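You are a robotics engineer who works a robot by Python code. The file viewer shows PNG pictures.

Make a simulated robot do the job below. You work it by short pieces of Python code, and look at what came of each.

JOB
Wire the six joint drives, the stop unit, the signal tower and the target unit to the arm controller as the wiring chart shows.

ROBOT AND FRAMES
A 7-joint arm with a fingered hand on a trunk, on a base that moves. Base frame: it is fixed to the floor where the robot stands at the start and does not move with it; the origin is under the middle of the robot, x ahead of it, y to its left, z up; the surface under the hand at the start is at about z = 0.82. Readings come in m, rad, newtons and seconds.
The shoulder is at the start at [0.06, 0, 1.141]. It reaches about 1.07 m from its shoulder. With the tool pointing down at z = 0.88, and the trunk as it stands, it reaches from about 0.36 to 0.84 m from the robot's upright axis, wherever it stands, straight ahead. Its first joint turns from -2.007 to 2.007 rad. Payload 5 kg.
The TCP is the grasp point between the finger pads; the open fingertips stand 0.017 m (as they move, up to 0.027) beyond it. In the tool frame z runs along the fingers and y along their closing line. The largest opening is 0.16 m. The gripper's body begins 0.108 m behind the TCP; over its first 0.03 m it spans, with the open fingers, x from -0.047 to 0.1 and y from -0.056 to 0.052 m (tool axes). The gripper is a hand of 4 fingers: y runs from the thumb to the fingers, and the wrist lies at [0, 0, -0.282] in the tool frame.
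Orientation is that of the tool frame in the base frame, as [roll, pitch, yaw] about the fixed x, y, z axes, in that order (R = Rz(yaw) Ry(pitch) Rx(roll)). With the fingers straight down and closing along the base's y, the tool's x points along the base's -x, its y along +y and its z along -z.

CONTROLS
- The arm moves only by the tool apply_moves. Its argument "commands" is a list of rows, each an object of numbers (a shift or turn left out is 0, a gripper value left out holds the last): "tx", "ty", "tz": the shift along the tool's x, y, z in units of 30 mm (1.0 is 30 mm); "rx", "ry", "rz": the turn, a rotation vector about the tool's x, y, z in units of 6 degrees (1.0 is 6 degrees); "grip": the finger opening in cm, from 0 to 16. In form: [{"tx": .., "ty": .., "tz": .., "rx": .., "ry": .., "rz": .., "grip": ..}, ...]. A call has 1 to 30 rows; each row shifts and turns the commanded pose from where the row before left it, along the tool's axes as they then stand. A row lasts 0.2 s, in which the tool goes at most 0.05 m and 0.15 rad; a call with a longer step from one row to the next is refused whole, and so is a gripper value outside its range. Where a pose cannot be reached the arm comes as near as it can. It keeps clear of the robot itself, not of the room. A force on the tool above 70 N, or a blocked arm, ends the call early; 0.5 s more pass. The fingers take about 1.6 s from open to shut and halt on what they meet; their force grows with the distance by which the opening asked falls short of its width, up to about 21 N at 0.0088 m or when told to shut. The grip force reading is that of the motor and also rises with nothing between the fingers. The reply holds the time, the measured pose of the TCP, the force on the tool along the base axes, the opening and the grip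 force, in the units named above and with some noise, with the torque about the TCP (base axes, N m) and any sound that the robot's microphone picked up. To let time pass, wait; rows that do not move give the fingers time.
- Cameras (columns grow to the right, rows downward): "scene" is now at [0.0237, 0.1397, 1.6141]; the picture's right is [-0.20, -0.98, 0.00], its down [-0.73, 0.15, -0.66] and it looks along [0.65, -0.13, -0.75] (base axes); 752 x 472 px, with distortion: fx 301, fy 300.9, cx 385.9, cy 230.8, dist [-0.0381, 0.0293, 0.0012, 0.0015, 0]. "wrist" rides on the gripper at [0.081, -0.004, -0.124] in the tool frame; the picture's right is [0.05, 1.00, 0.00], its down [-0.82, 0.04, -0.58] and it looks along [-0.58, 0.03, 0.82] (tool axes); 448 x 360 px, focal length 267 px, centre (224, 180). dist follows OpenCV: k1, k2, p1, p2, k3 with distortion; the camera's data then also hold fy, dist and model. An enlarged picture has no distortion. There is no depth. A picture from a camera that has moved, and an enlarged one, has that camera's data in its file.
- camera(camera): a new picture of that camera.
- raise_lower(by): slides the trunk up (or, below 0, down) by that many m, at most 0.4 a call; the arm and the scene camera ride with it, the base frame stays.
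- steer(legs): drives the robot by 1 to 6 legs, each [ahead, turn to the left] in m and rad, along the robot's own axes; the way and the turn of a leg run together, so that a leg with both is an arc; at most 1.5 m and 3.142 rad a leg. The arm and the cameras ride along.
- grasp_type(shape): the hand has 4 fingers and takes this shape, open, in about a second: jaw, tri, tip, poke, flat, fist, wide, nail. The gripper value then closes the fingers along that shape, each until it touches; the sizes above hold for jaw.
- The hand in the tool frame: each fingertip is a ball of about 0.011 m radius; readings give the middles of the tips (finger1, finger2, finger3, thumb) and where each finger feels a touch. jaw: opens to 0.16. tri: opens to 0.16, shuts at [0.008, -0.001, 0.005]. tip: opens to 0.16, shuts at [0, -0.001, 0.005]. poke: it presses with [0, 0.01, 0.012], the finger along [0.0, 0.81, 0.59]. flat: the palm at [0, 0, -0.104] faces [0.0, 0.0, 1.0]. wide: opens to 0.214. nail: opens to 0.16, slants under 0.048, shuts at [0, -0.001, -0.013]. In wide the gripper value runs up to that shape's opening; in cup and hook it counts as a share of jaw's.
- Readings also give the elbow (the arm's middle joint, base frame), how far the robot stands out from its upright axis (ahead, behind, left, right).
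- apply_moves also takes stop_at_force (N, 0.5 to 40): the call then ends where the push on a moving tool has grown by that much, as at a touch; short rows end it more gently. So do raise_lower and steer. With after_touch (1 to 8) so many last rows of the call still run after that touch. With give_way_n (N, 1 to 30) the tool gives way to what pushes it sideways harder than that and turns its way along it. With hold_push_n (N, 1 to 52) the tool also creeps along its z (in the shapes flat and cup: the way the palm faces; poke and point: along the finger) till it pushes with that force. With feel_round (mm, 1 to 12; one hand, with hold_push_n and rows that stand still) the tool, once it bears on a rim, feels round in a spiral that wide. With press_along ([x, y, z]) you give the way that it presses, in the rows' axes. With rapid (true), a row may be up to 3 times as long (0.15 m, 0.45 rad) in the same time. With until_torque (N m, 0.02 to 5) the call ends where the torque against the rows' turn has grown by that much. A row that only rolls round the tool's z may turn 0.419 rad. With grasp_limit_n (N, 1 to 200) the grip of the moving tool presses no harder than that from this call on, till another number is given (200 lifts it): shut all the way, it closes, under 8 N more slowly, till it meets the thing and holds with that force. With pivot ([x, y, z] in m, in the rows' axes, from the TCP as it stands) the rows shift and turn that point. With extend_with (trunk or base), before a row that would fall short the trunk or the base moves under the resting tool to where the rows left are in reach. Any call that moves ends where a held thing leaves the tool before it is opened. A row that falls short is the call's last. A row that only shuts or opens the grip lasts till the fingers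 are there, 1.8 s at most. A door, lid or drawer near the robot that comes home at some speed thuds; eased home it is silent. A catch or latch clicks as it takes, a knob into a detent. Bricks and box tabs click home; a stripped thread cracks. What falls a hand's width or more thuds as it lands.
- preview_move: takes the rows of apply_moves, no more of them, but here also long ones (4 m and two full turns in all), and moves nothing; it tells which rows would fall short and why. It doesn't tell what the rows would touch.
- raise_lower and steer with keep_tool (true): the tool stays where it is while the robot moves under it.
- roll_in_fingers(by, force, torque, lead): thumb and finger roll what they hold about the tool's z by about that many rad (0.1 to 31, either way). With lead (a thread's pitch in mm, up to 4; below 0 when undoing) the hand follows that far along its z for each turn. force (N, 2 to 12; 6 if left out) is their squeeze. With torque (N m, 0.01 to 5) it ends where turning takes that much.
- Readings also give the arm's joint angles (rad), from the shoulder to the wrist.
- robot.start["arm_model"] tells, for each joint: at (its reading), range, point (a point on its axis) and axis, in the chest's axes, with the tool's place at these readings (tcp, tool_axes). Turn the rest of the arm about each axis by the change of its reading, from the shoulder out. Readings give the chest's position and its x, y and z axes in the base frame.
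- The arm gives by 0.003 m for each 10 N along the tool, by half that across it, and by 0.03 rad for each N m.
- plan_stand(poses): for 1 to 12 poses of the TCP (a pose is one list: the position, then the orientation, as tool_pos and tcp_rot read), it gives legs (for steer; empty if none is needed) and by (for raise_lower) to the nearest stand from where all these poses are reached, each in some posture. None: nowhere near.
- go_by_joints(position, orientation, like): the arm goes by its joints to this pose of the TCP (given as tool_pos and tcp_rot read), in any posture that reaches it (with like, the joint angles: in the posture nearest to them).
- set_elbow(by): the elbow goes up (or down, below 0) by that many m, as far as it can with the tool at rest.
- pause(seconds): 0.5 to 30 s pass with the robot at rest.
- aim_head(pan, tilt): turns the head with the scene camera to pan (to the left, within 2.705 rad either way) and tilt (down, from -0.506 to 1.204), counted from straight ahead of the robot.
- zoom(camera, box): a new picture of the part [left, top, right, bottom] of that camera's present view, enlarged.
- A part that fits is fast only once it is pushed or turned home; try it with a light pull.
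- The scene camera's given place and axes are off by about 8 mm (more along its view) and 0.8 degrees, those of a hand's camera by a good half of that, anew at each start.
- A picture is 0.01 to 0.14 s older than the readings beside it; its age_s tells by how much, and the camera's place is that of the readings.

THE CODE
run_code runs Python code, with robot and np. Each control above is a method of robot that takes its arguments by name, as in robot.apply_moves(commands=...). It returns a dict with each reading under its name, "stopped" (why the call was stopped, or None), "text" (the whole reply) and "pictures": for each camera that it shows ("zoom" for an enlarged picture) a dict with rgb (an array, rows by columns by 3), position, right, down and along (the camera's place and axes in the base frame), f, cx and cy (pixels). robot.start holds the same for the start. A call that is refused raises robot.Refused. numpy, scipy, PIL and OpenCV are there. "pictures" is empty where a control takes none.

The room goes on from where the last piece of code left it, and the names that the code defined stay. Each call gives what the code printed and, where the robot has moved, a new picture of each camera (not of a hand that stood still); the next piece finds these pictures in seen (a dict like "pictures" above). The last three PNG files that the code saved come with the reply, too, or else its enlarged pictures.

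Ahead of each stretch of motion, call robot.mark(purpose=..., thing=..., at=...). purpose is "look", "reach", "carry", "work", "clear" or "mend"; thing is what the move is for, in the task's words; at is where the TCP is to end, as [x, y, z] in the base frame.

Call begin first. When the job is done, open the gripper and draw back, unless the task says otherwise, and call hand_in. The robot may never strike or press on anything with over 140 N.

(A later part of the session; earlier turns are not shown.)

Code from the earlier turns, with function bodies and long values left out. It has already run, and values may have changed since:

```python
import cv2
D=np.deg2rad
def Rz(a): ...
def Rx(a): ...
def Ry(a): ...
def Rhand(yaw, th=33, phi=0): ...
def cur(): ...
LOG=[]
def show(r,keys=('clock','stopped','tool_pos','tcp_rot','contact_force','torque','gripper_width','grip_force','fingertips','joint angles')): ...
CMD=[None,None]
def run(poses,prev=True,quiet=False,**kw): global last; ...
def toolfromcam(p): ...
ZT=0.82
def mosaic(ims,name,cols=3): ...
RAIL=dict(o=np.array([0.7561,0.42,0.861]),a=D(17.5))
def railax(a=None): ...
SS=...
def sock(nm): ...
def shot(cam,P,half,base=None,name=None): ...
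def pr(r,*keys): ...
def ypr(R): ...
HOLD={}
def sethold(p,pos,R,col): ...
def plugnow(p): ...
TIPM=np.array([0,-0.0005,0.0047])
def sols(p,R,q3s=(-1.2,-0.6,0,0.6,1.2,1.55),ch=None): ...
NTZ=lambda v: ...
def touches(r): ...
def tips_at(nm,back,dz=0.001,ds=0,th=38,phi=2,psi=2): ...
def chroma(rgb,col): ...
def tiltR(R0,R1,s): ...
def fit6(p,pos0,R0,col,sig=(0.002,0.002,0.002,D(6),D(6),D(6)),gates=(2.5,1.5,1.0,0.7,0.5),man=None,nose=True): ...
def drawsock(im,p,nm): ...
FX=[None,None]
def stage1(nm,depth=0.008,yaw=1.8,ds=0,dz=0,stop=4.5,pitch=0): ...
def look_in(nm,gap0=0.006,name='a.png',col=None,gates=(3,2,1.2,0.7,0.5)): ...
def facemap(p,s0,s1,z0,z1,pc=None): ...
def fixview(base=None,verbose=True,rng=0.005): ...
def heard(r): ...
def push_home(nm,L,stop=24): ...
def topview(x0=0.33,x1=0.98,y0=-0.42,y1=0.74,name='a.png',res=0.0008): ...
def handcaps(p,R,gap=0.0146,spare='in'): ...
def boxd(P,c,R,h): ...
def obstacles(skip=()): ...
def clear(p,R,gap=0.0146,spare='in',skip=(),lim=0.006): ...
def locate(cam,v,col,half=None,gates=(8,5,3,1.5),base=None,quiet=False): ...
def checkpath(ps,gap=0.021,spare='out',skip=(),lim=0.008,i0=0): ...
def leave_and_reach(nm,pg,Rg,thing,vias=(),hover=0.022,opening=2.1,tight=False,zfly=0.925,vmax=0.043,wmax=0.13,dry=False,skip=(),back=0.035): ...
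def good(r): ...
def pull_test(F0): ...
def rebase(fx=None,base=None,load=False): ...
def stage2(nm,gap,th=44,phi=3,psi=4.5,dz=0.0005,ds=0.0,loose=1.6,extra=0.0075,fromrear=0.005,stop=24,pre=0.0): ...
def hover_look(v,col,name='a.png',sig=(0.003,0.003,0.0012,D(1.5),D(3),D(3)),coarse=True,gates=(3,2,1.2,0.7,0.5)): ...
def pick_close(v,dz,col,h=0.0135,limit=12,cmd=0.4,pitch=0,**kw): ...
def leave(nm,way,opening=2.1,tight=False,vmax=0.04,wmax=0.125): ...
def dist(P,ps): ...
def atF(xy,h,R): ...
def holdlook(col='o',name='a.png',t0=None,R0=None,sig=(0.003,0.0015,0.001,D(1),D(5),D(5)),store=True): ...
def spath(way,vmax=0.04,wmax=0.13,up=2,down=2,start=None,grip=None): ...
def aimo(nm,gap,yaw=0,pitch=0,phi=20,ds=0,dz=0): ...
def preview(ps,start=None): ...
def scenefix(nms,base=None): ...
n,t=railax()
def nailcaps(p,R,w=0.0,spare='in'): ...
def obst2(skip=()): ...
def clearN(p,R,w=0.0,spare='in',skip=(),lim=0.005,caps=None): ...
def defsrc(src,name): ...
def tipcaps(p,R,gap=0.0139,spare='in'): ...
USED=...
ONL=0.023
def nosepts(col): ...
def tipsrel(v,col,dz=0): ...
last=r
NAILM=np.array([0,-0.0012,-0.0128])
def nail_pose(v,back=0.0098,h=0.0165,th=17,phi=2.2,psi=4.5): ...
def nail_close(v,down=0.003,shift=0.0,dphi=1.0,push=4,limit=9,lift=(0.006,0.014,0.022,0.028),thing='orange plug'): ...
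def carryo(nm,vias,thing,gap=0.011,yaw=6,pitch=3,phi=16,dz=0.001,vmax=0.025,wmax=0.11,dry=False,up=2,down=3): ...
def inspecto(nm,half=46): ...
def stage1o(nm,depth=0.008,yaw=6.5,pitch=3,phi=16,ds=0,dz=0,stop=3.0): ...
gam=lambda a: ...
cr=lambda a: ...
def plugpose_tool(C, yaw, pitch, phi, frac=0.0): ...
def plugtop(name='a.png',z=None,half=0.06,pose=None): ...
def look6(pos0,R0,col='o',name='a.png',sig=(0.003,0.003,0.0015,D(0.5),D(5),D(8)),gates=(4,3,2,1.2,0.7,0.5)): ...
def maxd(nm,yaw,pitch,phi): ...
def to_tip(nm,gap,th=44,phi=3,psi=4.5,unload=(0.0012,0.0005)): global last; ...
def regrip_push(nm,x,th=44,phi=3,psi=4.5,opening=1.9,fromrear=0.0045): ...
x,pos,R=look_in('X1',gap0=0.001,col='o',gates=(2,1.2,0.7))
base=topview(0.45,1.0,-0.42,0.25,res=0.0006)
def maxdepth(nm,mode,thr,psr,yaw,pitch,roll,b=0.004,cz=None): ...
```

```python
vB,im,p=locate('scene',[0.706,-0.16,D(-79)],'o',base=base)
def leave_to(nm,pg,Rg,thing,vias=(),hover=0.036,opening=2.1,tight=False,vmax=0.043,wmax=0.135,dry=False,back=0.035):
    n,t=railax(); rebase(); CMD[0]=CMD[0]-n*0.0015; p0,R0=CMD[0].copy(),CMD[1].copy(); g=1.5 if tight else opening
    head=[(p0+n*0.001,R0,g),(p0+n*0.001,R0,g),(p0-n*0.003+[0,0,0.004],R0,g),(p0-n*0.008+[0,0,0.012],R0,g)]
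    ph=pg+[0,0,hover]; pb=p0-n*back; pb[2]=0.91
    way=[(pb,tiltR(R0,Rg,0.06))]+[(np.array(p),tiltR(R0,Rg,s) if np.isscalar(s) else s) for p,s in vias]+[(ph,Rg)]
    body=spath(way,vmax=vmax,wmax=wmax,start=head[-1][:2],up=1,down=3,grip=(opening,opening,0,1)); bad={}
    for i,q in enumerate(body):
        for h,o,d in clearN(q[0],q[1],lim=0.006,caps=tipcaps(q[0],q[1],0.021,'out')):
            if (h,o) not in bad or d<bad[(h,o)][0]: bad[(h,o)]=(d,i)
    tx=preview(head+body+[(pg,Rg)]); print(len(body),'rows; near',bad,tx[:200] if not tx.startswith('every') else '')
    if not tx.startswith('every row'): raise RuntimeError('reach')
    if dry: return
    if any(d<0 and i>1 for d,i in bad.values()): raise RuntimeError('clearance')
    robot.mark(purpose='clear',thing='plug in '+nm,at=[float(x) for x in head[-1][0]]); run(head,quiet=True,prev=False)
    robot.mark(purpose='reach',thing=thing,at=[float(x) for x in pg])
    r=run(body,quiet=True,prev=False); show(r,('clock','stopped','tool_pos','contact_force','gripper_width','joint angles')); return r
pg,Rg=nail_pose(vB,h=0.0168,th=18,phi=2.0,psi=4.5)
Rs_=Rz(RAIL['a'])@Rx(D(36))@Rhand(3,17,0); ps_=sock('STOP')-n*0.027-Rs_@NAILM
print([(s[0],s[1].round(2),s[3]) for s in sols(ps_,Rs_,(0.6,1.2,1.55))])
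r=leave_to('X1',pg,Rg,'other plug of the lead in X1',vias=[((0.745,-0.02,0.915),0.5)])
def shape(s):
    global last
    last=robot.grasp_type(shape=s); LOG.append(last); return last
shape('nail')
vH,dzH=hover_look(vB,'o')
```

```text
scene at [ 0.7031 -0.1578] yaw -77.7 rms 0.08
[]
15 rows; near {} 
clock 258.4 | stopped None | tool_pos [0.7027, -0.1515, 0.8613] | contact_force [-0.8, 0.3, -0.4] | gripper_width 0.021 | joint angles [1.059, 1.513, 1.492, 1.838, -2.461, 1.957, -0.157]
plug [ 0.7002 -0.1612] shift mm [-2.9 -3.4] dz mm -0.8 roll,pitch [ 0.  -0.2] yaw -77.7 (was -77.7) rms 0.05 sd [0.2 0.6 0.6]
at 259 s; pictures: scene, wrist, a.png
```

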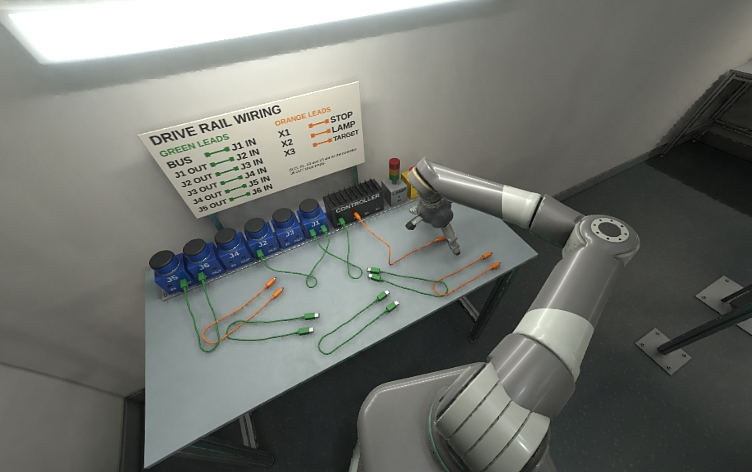

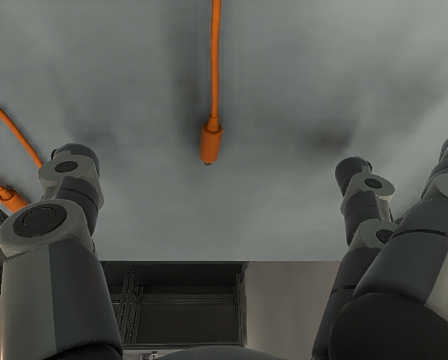

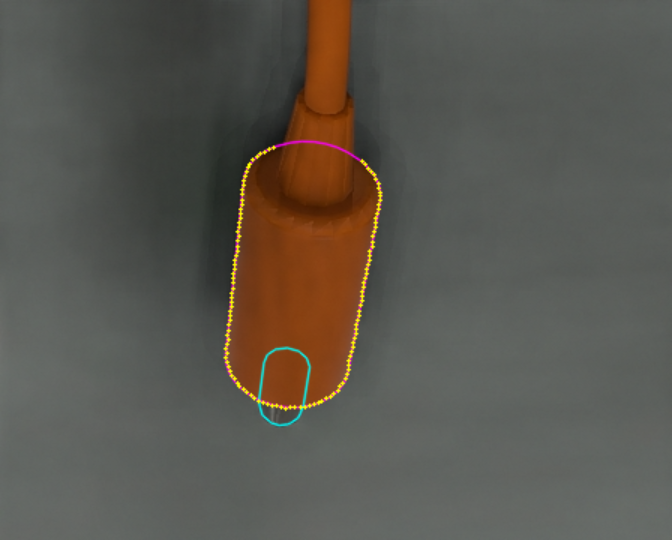

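```python
U0=set(USED)
for nm,extra,rolls in (('STOP',[],(4,12,20)),('X2',['STOP'],(14,20)),('LAMP',['STOP','X2'],(0,6,12)),('X3',['STOP','X2','LAMP'],(14,20)),('TARGET',['STOP','X2','LAMP','X3'],(14,20,26))):
    USED|=set(extra)
    for roll in rolls: print(nm,roll,{th:[maxdepth(nm,'nail',th,3.5,yaw,0,roll,b=0.0035) for yaw in (4,5)] for th in (8,11,14,18)})
    USED.clear(); USED.update(U0)
```

```text
STOP 4 {8: ['3.5f3t7', '4.5f3t7'], 11: ['3.0f3t7', '5.0f3t7'], 14: ['2.5f3t7', '4.5f3t7'], 18: ['2.0f3t7', '3.5f3t7']}
STOP 12 {8: ['3.0f3t7', '4.5f3t7'], 11: ['3.0f3t7', '4.5f3t7'], 14: ['2.5f3t7', '4.0f3t7'], 18: ['2.0f3t7', '3.5f3t7']}
STOP 20 {8: ['2.5f3t7', '4.0f3t7'], 11: ['3.0f3t7', '4.0f3t7'], 14: ['2.0f3t7', '4.0f3t7'], 18: ['1.5f3t7', '3.0f3t7']}
X2 14 {8: ['3.0f3t6', '4.0f3t6'], 11: ['3.0f3t6', '4.5f3t6'], 14: ['2.5f3t6', '4.0f3t6'], 18: ['2.0f3t6', '3.5f3t6']}
X2 20 {8: ['2.5f3t6', '4.0f3t6'], 11: ['3.0f3t6', '4.0f3t6'], 14: ['2.0f3t6', '4.0f3t6'], 18: ['1.5f3t6', '3.0f3t6']}
LAMP 0 {8: ['3.5f3t6', '4.5f3t6'], 11: ['3.0f3t6', '5.0f3t6'], 14: ['2.5f3t6', '4.5f3t6'], 18: ['2.0f3t6', '3.5f3t6']}
LAMP 6 {8: ['3.0f3t6', '4.5f3t6'], 11: ['3.0f3t6', '5.0f3t6'], 14: ['2.5f3t6', '4.5f3t6'], 18: ['2.0f3t6', '3.5f3t6']}
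LAMP 12 {8: ['3.0f3t6', '4.5f3t6'], 11: ['3.0f3t6', '4.5f3t6'], 14: ['2.5f3t6', '4.0f3t6'], 18: ['2.0f3t6', '3.5f3t6']}
X3 14 {8: ['3.0f3t6', '4.0f3t6'], 11: ['3.0f3t6', '4.5f3t6'], 14: ['2.5f3t6', '4.0f3t6'], 18: ['2.0f3t6', '3.5f3t6']}
X3 20 {8: ['2.5f3t6', '-0.0thMP'], 11: ['2.0thMP', '-1.0thMP'], 14: ['1.5thMP', '-0.5thMP'], 18: ['1.5f3t6', '0.5thMP']}
TARGET 14 {8: ['3.0f3t8', '4.0f3t8'], 11: ['3.0f3t8', '4.5f3t8'], 14: ['2.5f3t8', '4.0f3t8'], 18: ['2.0f3t8', '3.5f3t8']}
TARGET 20 {8: ['2.5f3t8', '4.0f3t8'], 11: ['3.0f3t8', '4.0f3t8'], 14: ['2.0f3t8', '4.0f3t8'], 18: ['1.5f3t8', '3.0f3t8']}
TARGET 26 {8: ['3.0f3t8', '4.5f3t8'], 11: ['2.5f3t8', '4.0f3t8'], 14: ['2.0f3t8', '3.5f3t8'], 18: ['2.0f3t8', '3.5f3t8']}
at 259 s; pictures: none, as the robot has not moved
```

```python
def nail_down(v,dz,th=13,phi=1.0,psi=6,back=0.0100,thing='orange plug'):
    rebase(); pg,Rg=nail_pose(v,back=back,h=0.0168+dz,th=th,phi=phi,psi=psi); p0=CMD[0].copy()
    hs=[0.02,0.05,0.1,0.16,0.24,0.35,0.5,0.66,0.81,0.93,1.0]
    ps=[(p0+(pg-p0)*np.array([min(1,(i+1)/7),min(1,(i+1)/7),s]),tiltR(CMD[1],Rg,min(1,(i+1)/7)),2.2) for i,s in enumerate(hs)]
    robot.mark(purpose='reach',thing=thing,at=[float(x) for x in pg])
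    r=run(ps,quiet=True); pr(r)
    v2,dz2=hover_look(v,'o'); T=tipsrel(v2,'o',dz2); return v2,dz2,T
v2,dz2,T=nail_down(vH,dzH,thing='other plug of the lead in X1')
```

```text
clock: 262.0 | tool_pos: [0.7014, -0.153, 0.8244] | tcp_rot: [3.121, 0.227, 1.885] | contact_force: [-0.3, -0.4, -0.7] | torque: [0.03, 0.0, -0.02] | gripper_width: 0.0263 | grip_force: 0.1 | fingertips: [[0.0299, 0.1254, -0.0148], [0.0001, 0.0211, -0.0118], [-0.0302, 0.1245, -0.0152], [-0.0004, -0.0282, -0.0142]] | joint angles: [1.084, 1.58, 1.482, 1.803, -2.424, 1.892, -0.19] | 
plug [ 0.7012 -0.1625] shift mm [ 1.  -1.3] dz mm -1.9 roll,pitch [ 0.  -0.2] yaw -77.6 (was -77.7) rms 0.04 sd [0.2 0.6 0.5]
tips in plug frame [array([-53.2, 123.4,   7.6]), array([-12.9,  22.7,   9.2]), array([  5.1, 128.3,  21.6]), array([ -7.9, -26.4,  10.6])]
at 262 s; pictures: scene, wrist, a.png
```

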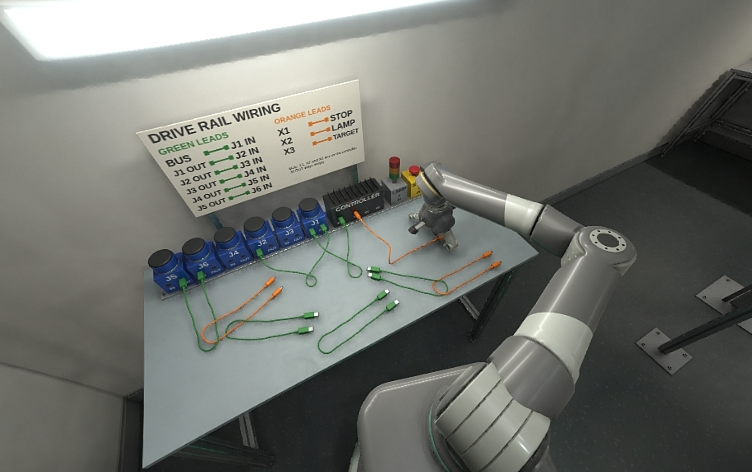

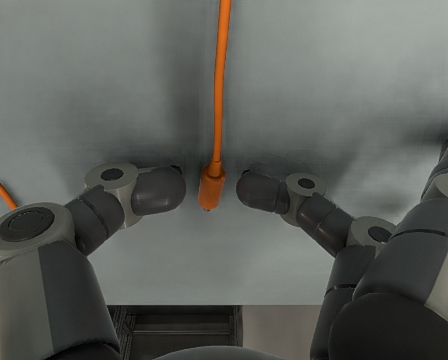

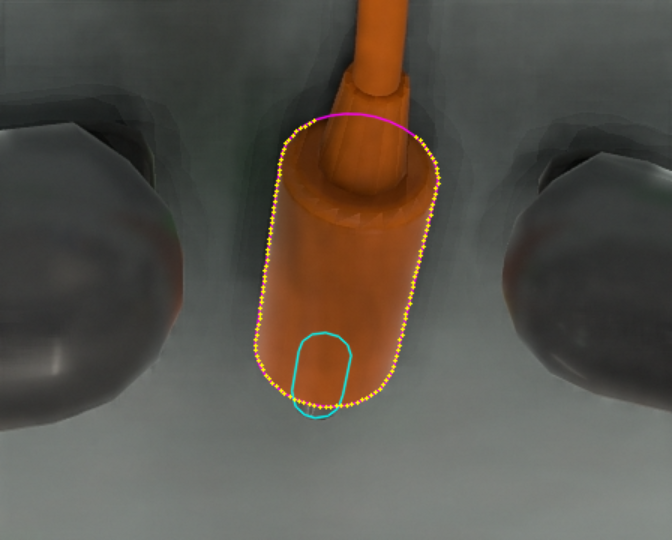

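```python
r=nail_close(v2,down=0.0035,shift=0.001,dphi=-0.5,limit=200,thing='orange plug to STOP')
```

```text
clock: 263.3 | tool_pos: [0.7022, -0.1552, 0.8214] | tcp_rot: [3.122, 0.224, 1.888] | contact_force: [-2.3, 0.3, 5.0] | mean force: [-1.45, 0.15, 2.87] | torque: [0.14, -0.07, 0.05] | gripper_width: 0.0226 | grip_force: 0.1 | fingertips: [[0.0299, 0.1244, -0.014], [0.0001, 0.0211, -0.0118], [-0.0294, 0.1181, -0.0103], [0.0001, -0.0233, -0.0141]] | touch: [[0.0317, 0.1239, -0.0054], -, -, [0.0085, -0.0141, -0.0023]] | joint angles: [1.084, 1.585, 1.475, 1.794, -2.419, 1.883, -0.197] | 
plug [ 0.7004 -0.1612] shift mm [-0.8  1.3] dz mm -0.9 roll,pitch [-0.  -0.2] yaw -77.9 (was -77.6) rms 0.04 sd [0.2 0.6 0.5]
tips in plug frame [array([-52.1, 122. ,   2.5]), array([-11.6,  22.4,   5.1]), array([  6.8, 121.9,  12. ]), array([ -7.4, -21.8,   6.5])]
clock: 265.2 | tool_pos: [0.7031, -0.1549, 0.8466] | tcp_rot: [3.129, 0.225, 1.888] | contact_force: [-0.5, 0.2, 0.5] | torque: [0.03, 0.0, 0.0] | gripper_width: 0.0058 | grip_force: 9.4 | fingertips: [[0.0303, 0.1052, 0.0008], [0.0, 0.0127, -0.0115], [-0.0304, 0.1048, 0.0], [0.0001, -0.0167, -0.0137]] | touch: [-, [-0.0009, 0.0052, -0.0045], -, [-0.0011, -0.0083, -0.005]] | joint angles: [1.08, 1.532, 1.497, 1.796, -2.374, 1.904, -0.211] | 
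fit6 shift [-0.8  0.1  0.7] [ 0.  -9.7  4.6] sd [1.3 0.1 1.1] [1.  2.3 0.3] rms 0.09
plug in tool mm [-6.6 -1.8 -4.8] axis [-0.998  0.007  0.058] tips in plug frame [array([-6.9, 14.5,  6.5]), array([ -7.3, -14.9,   8.3])]
at 265 s; pictures: scene, wrist, a.png, b.png
```

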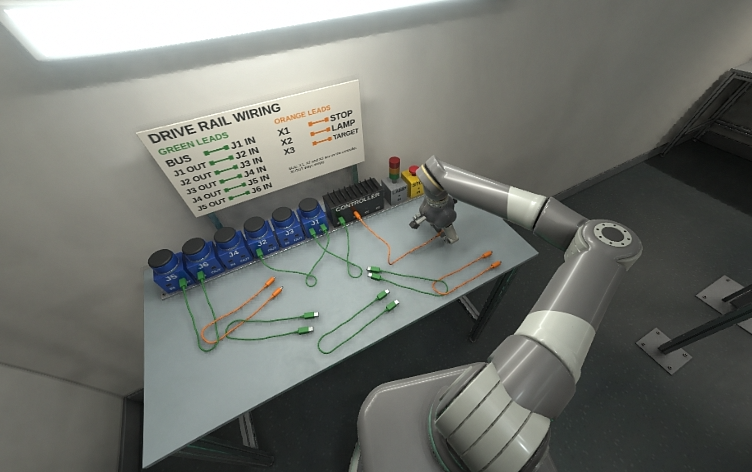

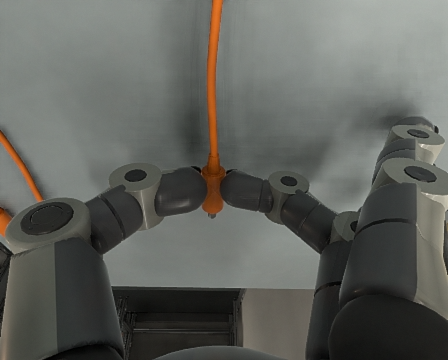

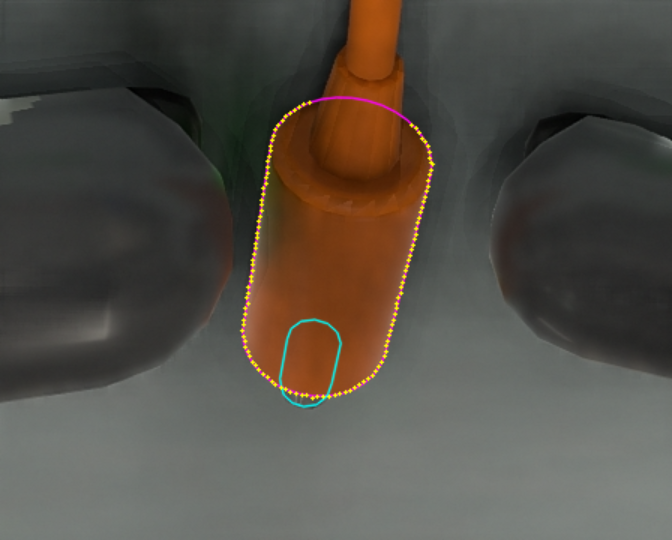

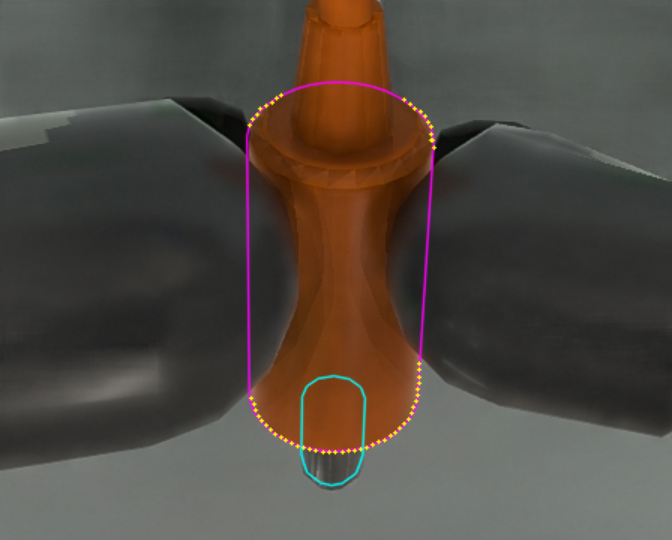

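```python
b=robot.camera(camera='wrist')['pictures']['wrist']; pos,R=plugnow(b); CMD[0],CMD[1]=toolfromcam(b); p0,R0=CMD[0].copy(),CMD[1].copy()
yw=np.arctan2(R[1,0],R[0,0]); d=np.array([np.cos(yw),np.sin(yw),0]); Q=pos.copy(); Q[2]=ZT+0.0088+dz2*0.6
pd,Rd=plugpose_tool(Q,np.degrees(yw)-3,5,9,0); vC=np.array([Q[0],Q[1],yw-D(3)])
pg,Rg=nail_pose(vC,back=0.0095,h=0.0168+dz2*0.6,th=14,phi=1.2,psi=5.5); c0=pd+Rd@NAILM; c1=pg+Rg@NAILM
ps=[(p0+(pd-p0)*s,tiltR(R0,Rd,min(1,s*1.6))) for s in (0.2,0.55,0.85,1.0)]+[(pd,Rd,2.2)]
for s in (0.08,0.25,0.5,0.78,1.0):
    Rr=tiltR(Rd,Rg,s); ps.append((c0+(c1-c0)*s-Rr@NAILM,Rr,2.2))
robot.mark(purpose='mend',thing='orange plug for STOP, pinched anew',at=[float(x) for x in pg])
r=run(ps,quiet=True); pr(r)
v2,dz2=hover_look(vC,'o',sig=(0.003,0.003,0.0012,D(1.5),D(3),D(8))); T=tipsrel(v2,'o',dz2)
```

```text
clock: 268.4 | tool_pos: [0.702, -0.1541, 0.8249] | tcp_rot: [3.122, 0.24, 1.939] | contact_force: [0.8, 0.4, 0.2] | torque: [-0.02, 0.03, 0.0] | gripper_width: 0.0231 | grip_force: 0.0 | fingertips: [[0.0309, 0.1253, -0.0154], [-0.0007, 0.0225, -0.0124], [-0.0301, 0.124, -0.0144], [0.0001, -0.0234, -0.0147]] | joint angles: [1.086, 1.574, 1.463, 1.813, -2.423, 1.861, -0.216] | 
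plug [ 0.7023 -0.1624] shift mm [ 0.5 -2.4] dz mm -0.7 roll,pitch [-0.  -0.3] yaw -75.9 (was -74.3) rms 0.04 sd [0.2 0.6 0.5]
tips in plug frame [array([-57.4, 122.5,   7.2]), array([-13.3,  24.4,   9.9]), array([  1.8, 128.5,  20.8]), array([ -8.8, -21.3,  11. ])]
at 268 s; pictures: scene, wrist, a.png
```

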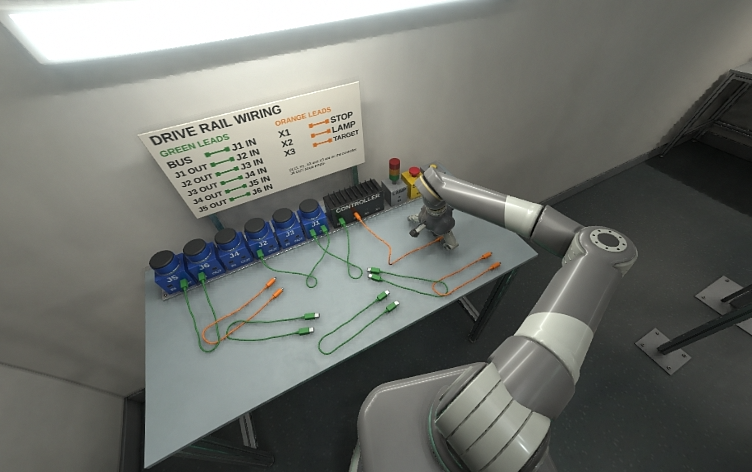

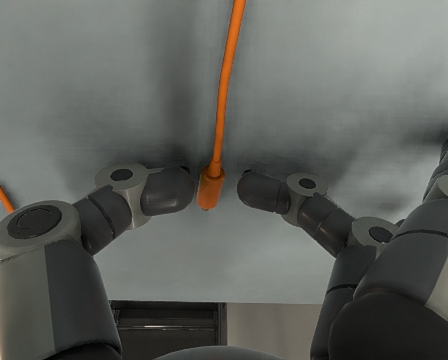

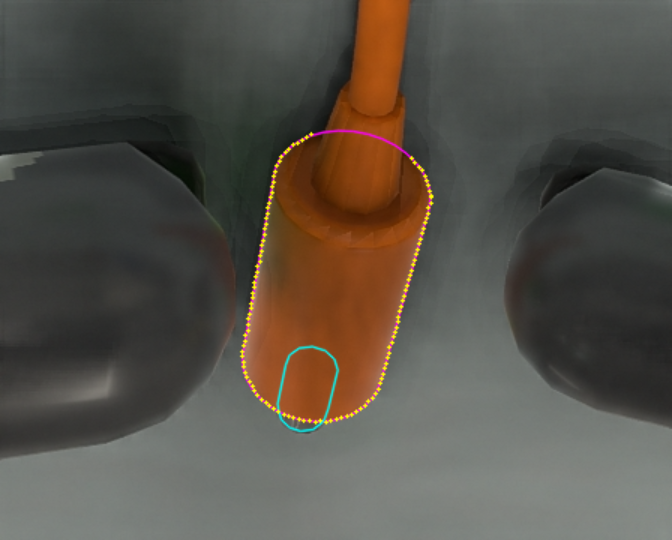

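```python
def nail_close2(v,T,back=0.0098,dphi=0.0,push=3.5,limit=8,lift=(0.006,0.014,0.022,0.028),thing='orange plug'):
    p0,R0=CMD[0].copy(),CMD[1].copy(); d=np.array([np.cos(v[2]),np.sin(v[2]),0]); e=np.array([-d[1],d[0],0]); R1=R0@Rx(-D(dphi))
    xm=(T[1][0]+T[3][0])/2000; ym=np.clip((T[1][1]-21.0)/1000,-0.004,0.004); down=(T[3][2]-7.0)/1000
    p1=p0+R0@NAILM-R1@NAILM+[0,0,-down]+d*(-back-0.0003-xm)-e*ym
    r=run([(p1+[0,0,down*0.4],R1)]+[(p1,R1)]*3,hold_push_n=push,quiet=True,prev=False); print(r['contact_force'],touches(r))
    v3,dz3=hover_look(v,'o',coarse=False); T=tipsrel(v3,'o',dz3)
    CMD[0]=cur()[0]; p0=CMD[0].copy()
    robot.mark(purpose='carry',thing=thing,at=[float(x) for x in p0+[0,0,lift[-1]]])
    r=run([(p0,R1,0.0)]+[(p0+[0,0,z],R1) for z in lift],grasp_limit_n=limit,quiet=True,prev=False); pr(r)
    if touches(r)[1] and touches(r)[3]:
        Rp=R1.T@Rz(v3[2]+D(2)); holdlook('o',name='b.png',t0=NAILM+Rp@np.array([0.009,0,-0.007]),R0=Rp,sig=(0.002,0.0015,0.002,D(1),D(6),D(4)))
    return r
r=nail_close2(v2,T,thing='orange plug to STOP')
```

```text
[-0.7, 0.9, 2.8] [[0.0325, 0.1252, -0.006], None, None, [0.0074, -0.015, -0.0035]]
plug [ 0.7007 -0.1628] shift mm [-1.6 -0.4] dz mm 0.1 roll,pitch [ 0.  -0.1] yaw -75.9 (was -75.9) rms 0.04 sd [0.2 0.5 0.5]
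tips in plug frame [array([-55.9, 118.7,   3. ]), array([-11.6,  19.2,   4.6]), array([  3.5, 125.1,  17.1]), array([ -7.8, -25.1,   7. ])]
clock: 271.9 | tool_pos: [0.7008, -0.1559, 0.8465] | tcp_rot: [3.121, 0.24, 1.939] | contact_force: [1.0, 0.2, -0.3] | torque: [0.01, 0.0, 0.0] | gripper_width: 0.007 | grip_force: 3.8 | fingertips: [[0.0295, 0.1102, -0.004], [-0.0002, 0.0137, -0.0113], [-0.0303, 0.107, -0.0009], [0.0, -0.0188, -0.0132]] | touch: [-, [0.0009, 0.0049, -0.0093], -, [0.0007, -0.0082, -0.0091]] | joint angles: [1.098, 1.541, 1.491, 1.826, -2.395, 1.883, -0.236] | 
fit6 shift [ 0.7 -0.3  0.4] [ 0.  -1.2  0. ] sd [1.2 0.1 1. ] [1.  1.5 0.3] rms 0.09
plug in tool mm [-7.8 -2.5 -4.1] axis [-0.971 -0.092  0.22 ] tips in plug frame [array([-10.5,  15.2,   5.7]), array([ -8.1, -17.2,   6.8])]
at 272 s; pictures: scene, wrist, a.png, b.png
```

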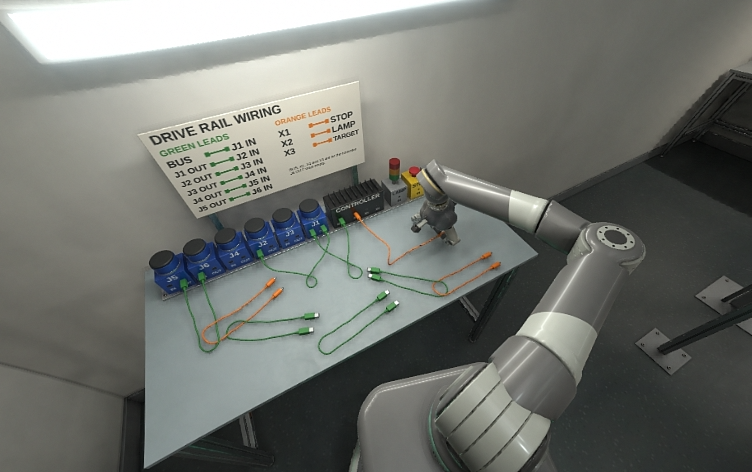

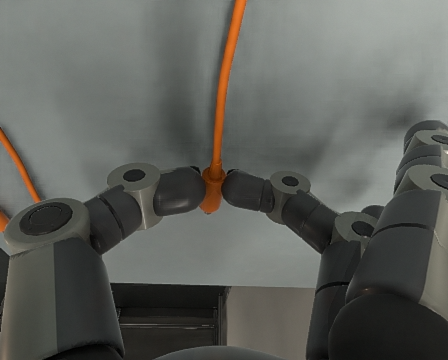

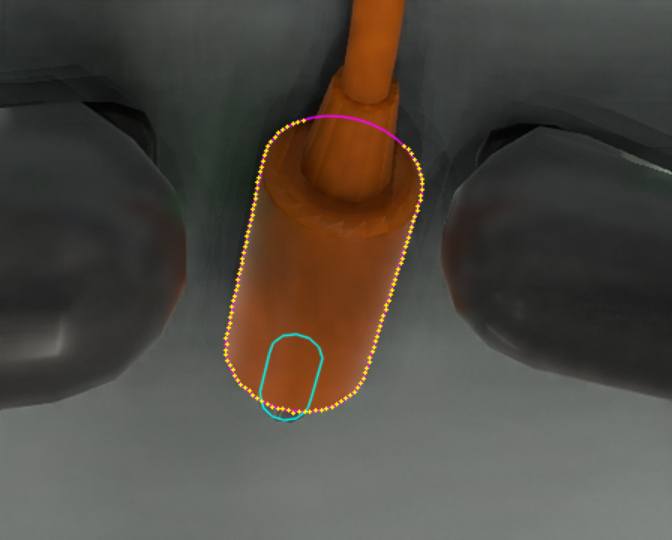

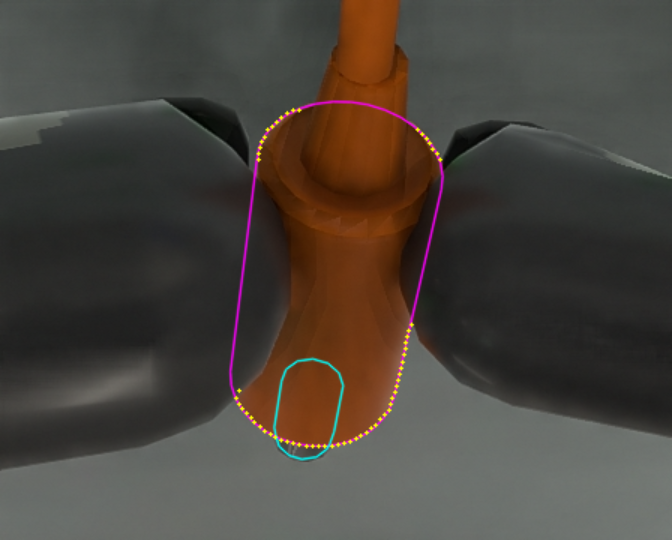

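```python
print([maxd('STOP',yaw,0,8) for yaw in (2,3,4,5)])
r=carryo('STOP',[(np.array([0.735,-0.163,0.872]),0.55),(np.array([0.81,-0.162,0.882]),0.95)],'orange plug',gap=0.006,yaw=4,pitch=0,phi=8,vmax=0.028,wmax=0.12,dz=0.0005)
pH,pos,R=inspecto('STOP')
```

```text
['2.0f3t7', '3.5f3t7', '5.5f3t7', '7.0f3t7']
19 rows; near {} | at depth 7.5: [('f3', 'unit7', -2.0)]
clock: 276.3 | tool_pos: [0.884, -0.1406, 0.8638] | tcp_rot: [3.004, 0.233, -2.704] | contact_force: [0.0, -0.9, -0.5] | torque: [-0.01, -0.01, 0.05] | gripper_width: 0.0065 | grip_force: 3.6 | fingertips: [[0.0304, 0.1051, -0.0003], [-0.0002, 0.0137, -0.0113], [-0.0301, 0.1051, 0.0], [0.0, -0.0188, -0.0132]] | touch: [-, [0.001, 0.0051, -0.0084], -, [-0.0005, -0.0071, -0.0079]] | joint angles: [0.754, 1.531, 1.482, 0.939, -1.761, 1.593, -2.344] | 
fix: 12 labels 1 sockets ntz [ 0.55 -2.7   2.42] deg [-0.02 -0.04  0.04] rms [0.16 0.08] sock res [[-0.32, -0.0]]
fit6 shift [-7.5 -0.1  4.8] [ -0.  -10.    3.4] sd [1.3 0.2 1.1] [0.5 2.4 0.5] rms 0.22
ypr [ 6.5 10.4  6.3] tip-sock n,t,z [-11.84  -5.    11.95]
tips in plug frame [array([-34.4, 106.3,  -8.2]), array([-1.8, 15.4,  1.3]), array([ 26. , 107.9,  -5.5]), array([ -1.2, -17.1,   2.1])] f3 to face -22.33
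hold [ -1.5  -1.8 -10.4] [-0.998 -0.028  0.049]
at 276 s; pictures: scene, wrist, a.png
```

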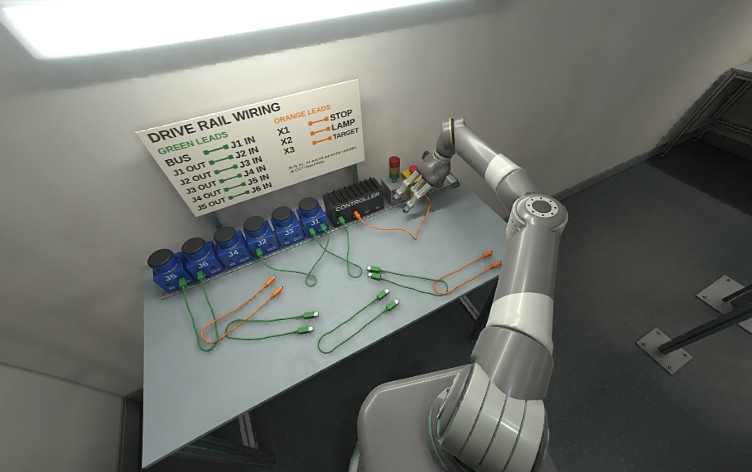

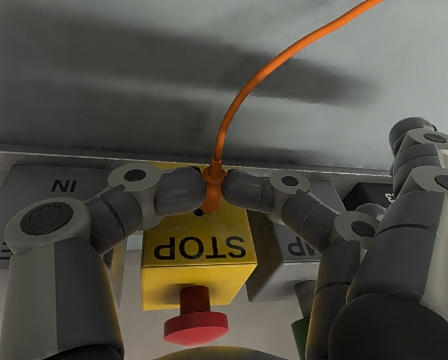

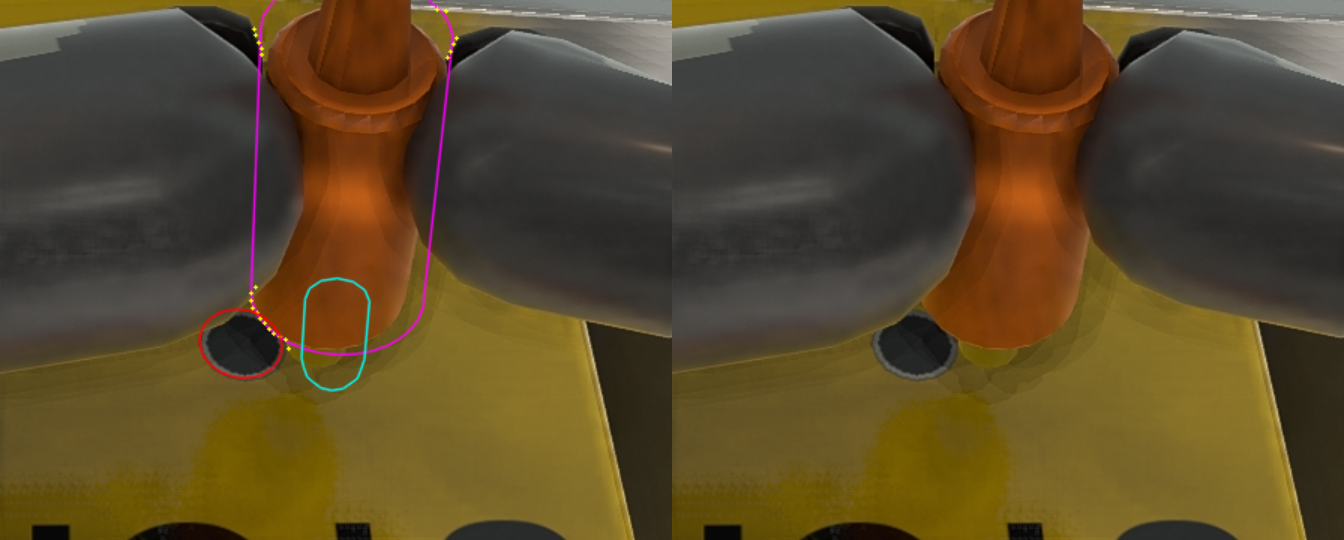

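```python
_chroma0=chroma
def chroma(rgb,col):
    if col!='o': return _chroma0(rgb,col)
    f=cv2.GaussianBlur(rgb.astype('f4'),(0,0),0.8); return np.maximum(f[...,0]-1.25*f[...,1],0)*1.6
SS['STOP']-=0.0003
def axR(a):
    a=np.array(a,float); a/=np.linalg.norm(a); y=np.array([0,1.,0]); y=y-a*(a@y); y/=np.linalg.norm(y); return np.c_[a,y,np.cross(a,y)]
HOLD.update(t=np.array([-7.8,-2.5,-4.1])/1000,R=axR([-0.971,-0.092,0.22]))
def inspecto(nm,half=46,sig=(0.0015,0.0015,0.0015,D(0.5),D(4),D(4)),gates=(2.5,1.8,1.2,0.7,0.5),store=True):
    fx,base,k=fixview(); FX[:]=fx,base; b2=fx(base); pT,RT=toolfromcam(b2); pos0,R0=plugnow(b2)
    pH=fx(shot('wrist',pos0+R0[:,0]*0.004,half,base))
    pos,R,im=fit6(pH,pos0,R0,'o',sig,gates); tip=pos+R[:,0]*ONL
    print('ypr',(ypr(R)-[np.degrees(RAIL['a']),0,0]).round(1),'tip-sock n,t,z',NTZ(tip-sock(nm)))
    print('tips in plug frame',[(R.T@(pT+RT@np.array(v)-pos)*1000).round(1) for v in last['fingertips'][1::2]],'f3 to face',NTZ(pT+RT@np.array(last['fingertips'][2])-sock(nm))[0])
    drawsock(im,pH,nm); mosaic([cv2.resize(im,None,fx=1.5,fy=1.5),cv2.resize(pH['rgb'],None,fx=1.5,fy=1.5)],'a.png',2)
    if store: sethold(pH,pos,R,'o')
    print('hold',(HOLD['t']*1000).round(1),HOLD['R'][:,0].round(3)); return pH,pos,R
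pH,pos,R=inspecto('STOP')
```

```text
fix: 12 labels 1 sockets ntz [ 0.52 -2.79  2.46] deg [-0.03 -0.04  0.02] rms [0.11 0.08] sock res [[-0.07, 0.0]]
fit6 shift [-0.   0.2 -0.1] [-0.  -1.3  0.9] sd [0.9 0.1 0.8] [0.5 1.2 0.3] rms 0.08
ypr [4.9 1.5 7.7] tip-sock n,t,z [-4.02 -5.59  3.65]
tips in plug frame [array([-10.1,  15.2,   5.7]), array([ -8.1, -17.2,   7.4])] f3 to face -22.33
hold [-7.8 -2.3 -4. ] [-0.977 -0.077  0.197]
at 276 s; pictures: a.png
```

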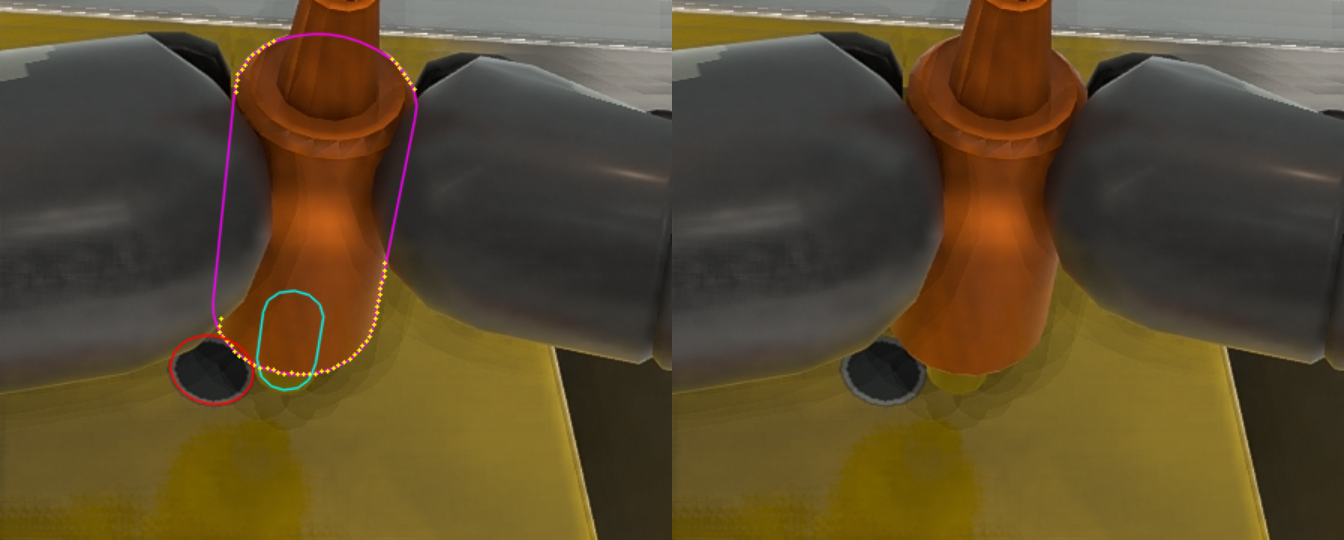

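```python
def centre(nm,yaw,phi,gap=0.002,pitch=0):
    rebase(*FX); p0,R0=CMD[0].copy(),CMD[1].copy(); p1,R1=aimo(nm,gap,yaw,pitch,phi)
    robot.mark(purpose='work',thing='orange plug into '+nm,at=[float(x) for x in p1+n*0.006])
    r=run([(p0+(p1-p0)*s,tiltR(R0,R1,s)) for s in (0.4,0.8,1.0,1.0)],quiet=True,prev=False); print(r['contact_force'],r['grip_force'],r['fingertips'][2])
    return inspecto(nm)
pH,pos,R=centre('STOP',3.6,8)
```

```text
[0.3, -0.1, -0.7] 3.3 [-0.0299, 0.1067, -0.0019]
fix: 10 labels 0 sockets ntz [ 0.61 -3.26  2.13] deg [ 0.01 -0.03  0.05] rms [0.04 0.02] sock res []
fit6 shift [ 0.2 -0.  -0.2] [-0.  -0.4 -0. ] sd [0.9 0.1 0.8] [0.5 1.2 0.3] rms 0.10
ypr [3.6 0.5 7.8] tip-sock n,t,z [-2.99 -1.02  0.65]
tips in plug frame [array([-10.2,  15.2,   5.9]), array([ -8.2, -17.2,   7.7])] f3 to face -19.65
hold [-7.9 -2.3 -3.8] [-0.979 -0.078  0.19 ]
at 277 s; pictures: scene, wrist, a.png
```

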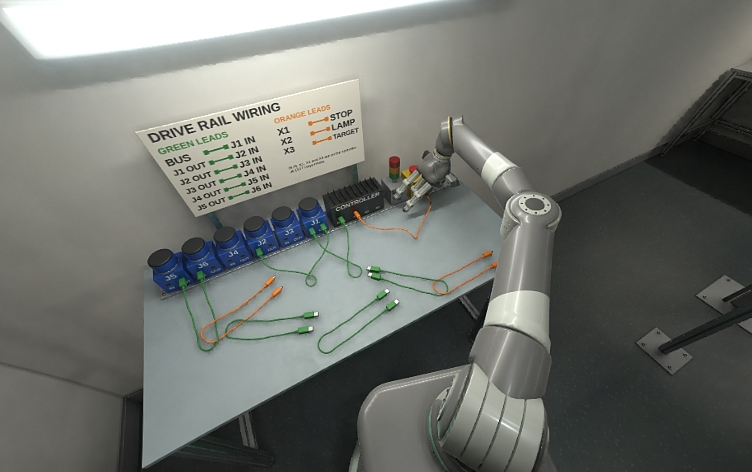

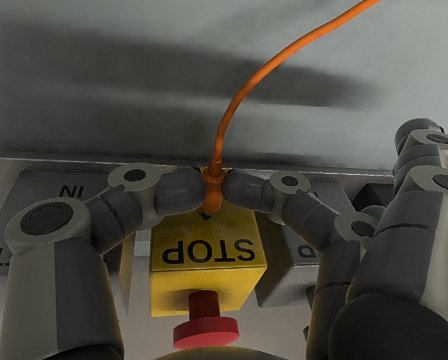

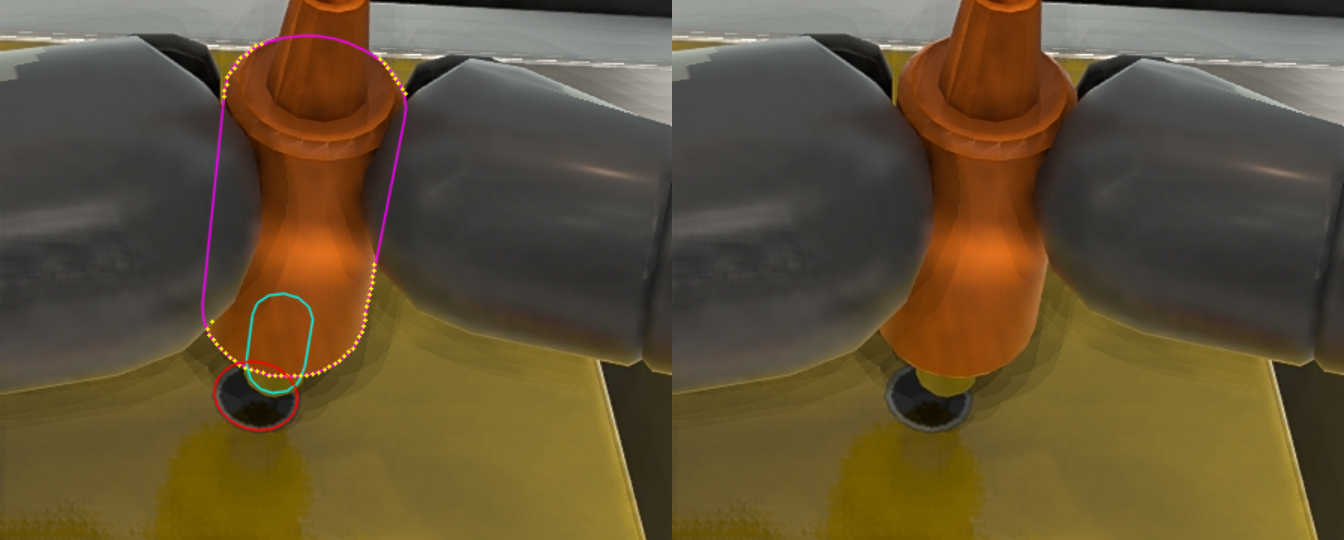

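```python
def nudge(nm,d,rows=3,**kw):
    p0,R0=CMD[0].copy(),CMD[1].copy(); dd=n*d[0]/1000+t*d[1]/1000+np.array([0,0,d[2]/1000])
    r=run([(p0+dd*(i+1)/rows,R0) for i in range(rows)]+[(p0+dd,R0)],quiet=True,prev=False,**kw); print('F',NTZ(np.array(r['contact_force']))/1000,r['grip_force'],r['gripper_width'],r['stopped'])
    return inspecto(nm)
pH,pos,R=nudge('STOP',(1.5,1.05,-0.8),rows=1)
```

```text
F [-1.6644  0.6323  0.7   ] 3.6 0.0065 None
fix: 10 labels 0 sockets ntz [ 1.28 -3.29  2.75] deg [ 0.01 -0.06  0.07] rms [0.04 0.05] sock res []
fit6 shift [-0. -0.  0.] [-0.  0. -0.] sd [0.9 0.1 0.8] [0.5 1.2 0.3] rms 0.08
ypr [3.6 0.2 7.7] tip-sock n,t,z [-1.17 -0.03 -0.4 ]
tips in plug frame [array([-10.2,  15.2,   5.9]), array([ -8.2, -17.2,   7.6])] f3 to face -17.72
hold [-7.9 -2.3 -3.8] [-0.979 -0.079  0.19 ]
at 278 s; pictures: scene, wrist, a.png
```

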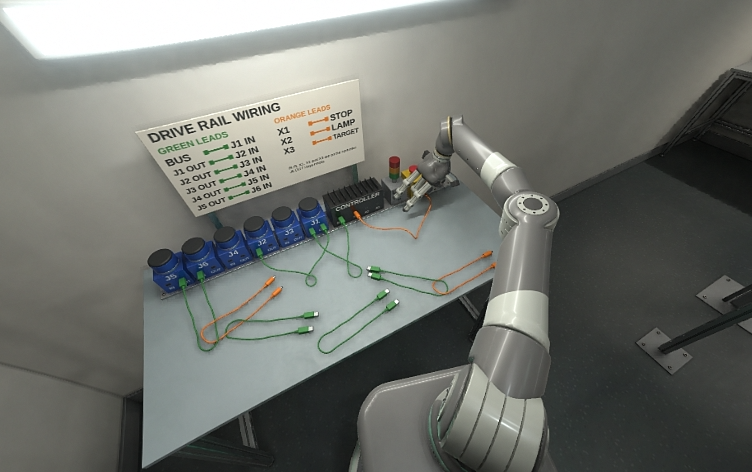

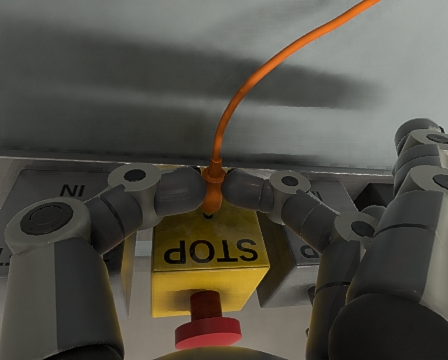

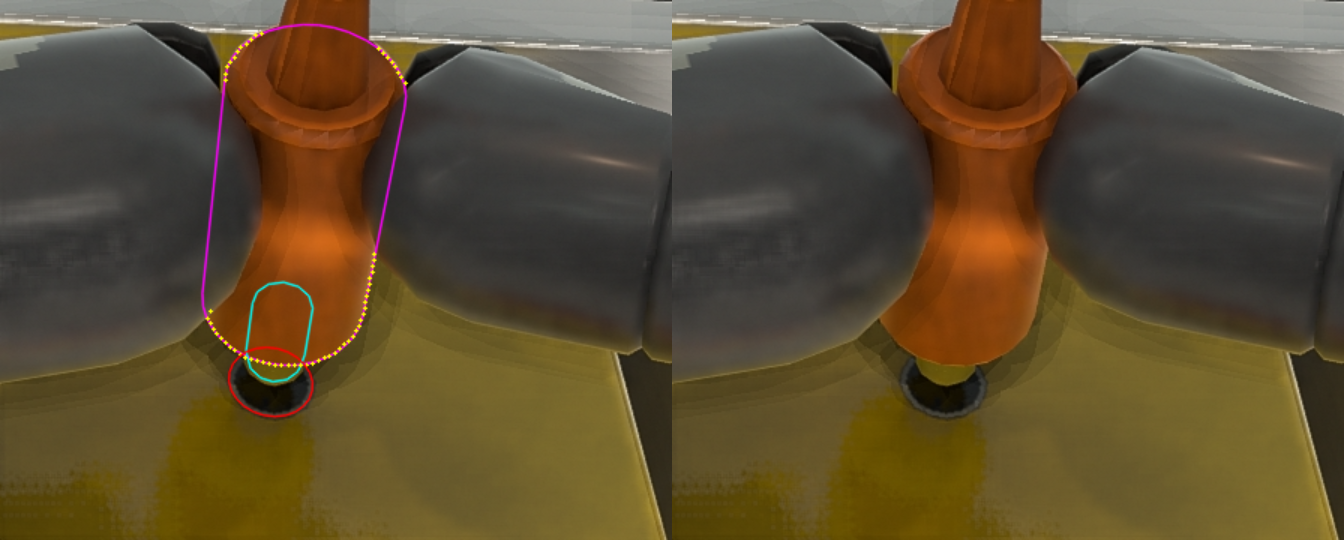

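```python
pH,pos,R=nudge('STOP',(3.0,0,0.15),rows=3)
```

```text
F [-0.698  -0.1134 -0.2   ] 3.3 0.006 None
fix: 11 labels 0 sockets ntz [ 0.63 -3.6   1.56] deg [ 0.01 -0.01 -0.  ] rms [0.05 0.05] sock res []
fit6 shift [-0.5  0.5 -2. ] [ -0.  -16.9   4.6] sd [0.7 0.1 0.7] [0.5 1.9 0.3] rms 0.11
ypr [ 6.  17.7  7.3] tip-sock n,t,z [-0.12 -1.13  4.52]
tips in plug frame [array([-5.9, 14. , 11. ]), array([ -6. , -17.1,  11.7])] f3 to face -15.0
hold [-7.1 -1.8 -1.9] [-0.995  0.005 -0.102]
at 279 s; pictures: scene, wrist, a.png
```

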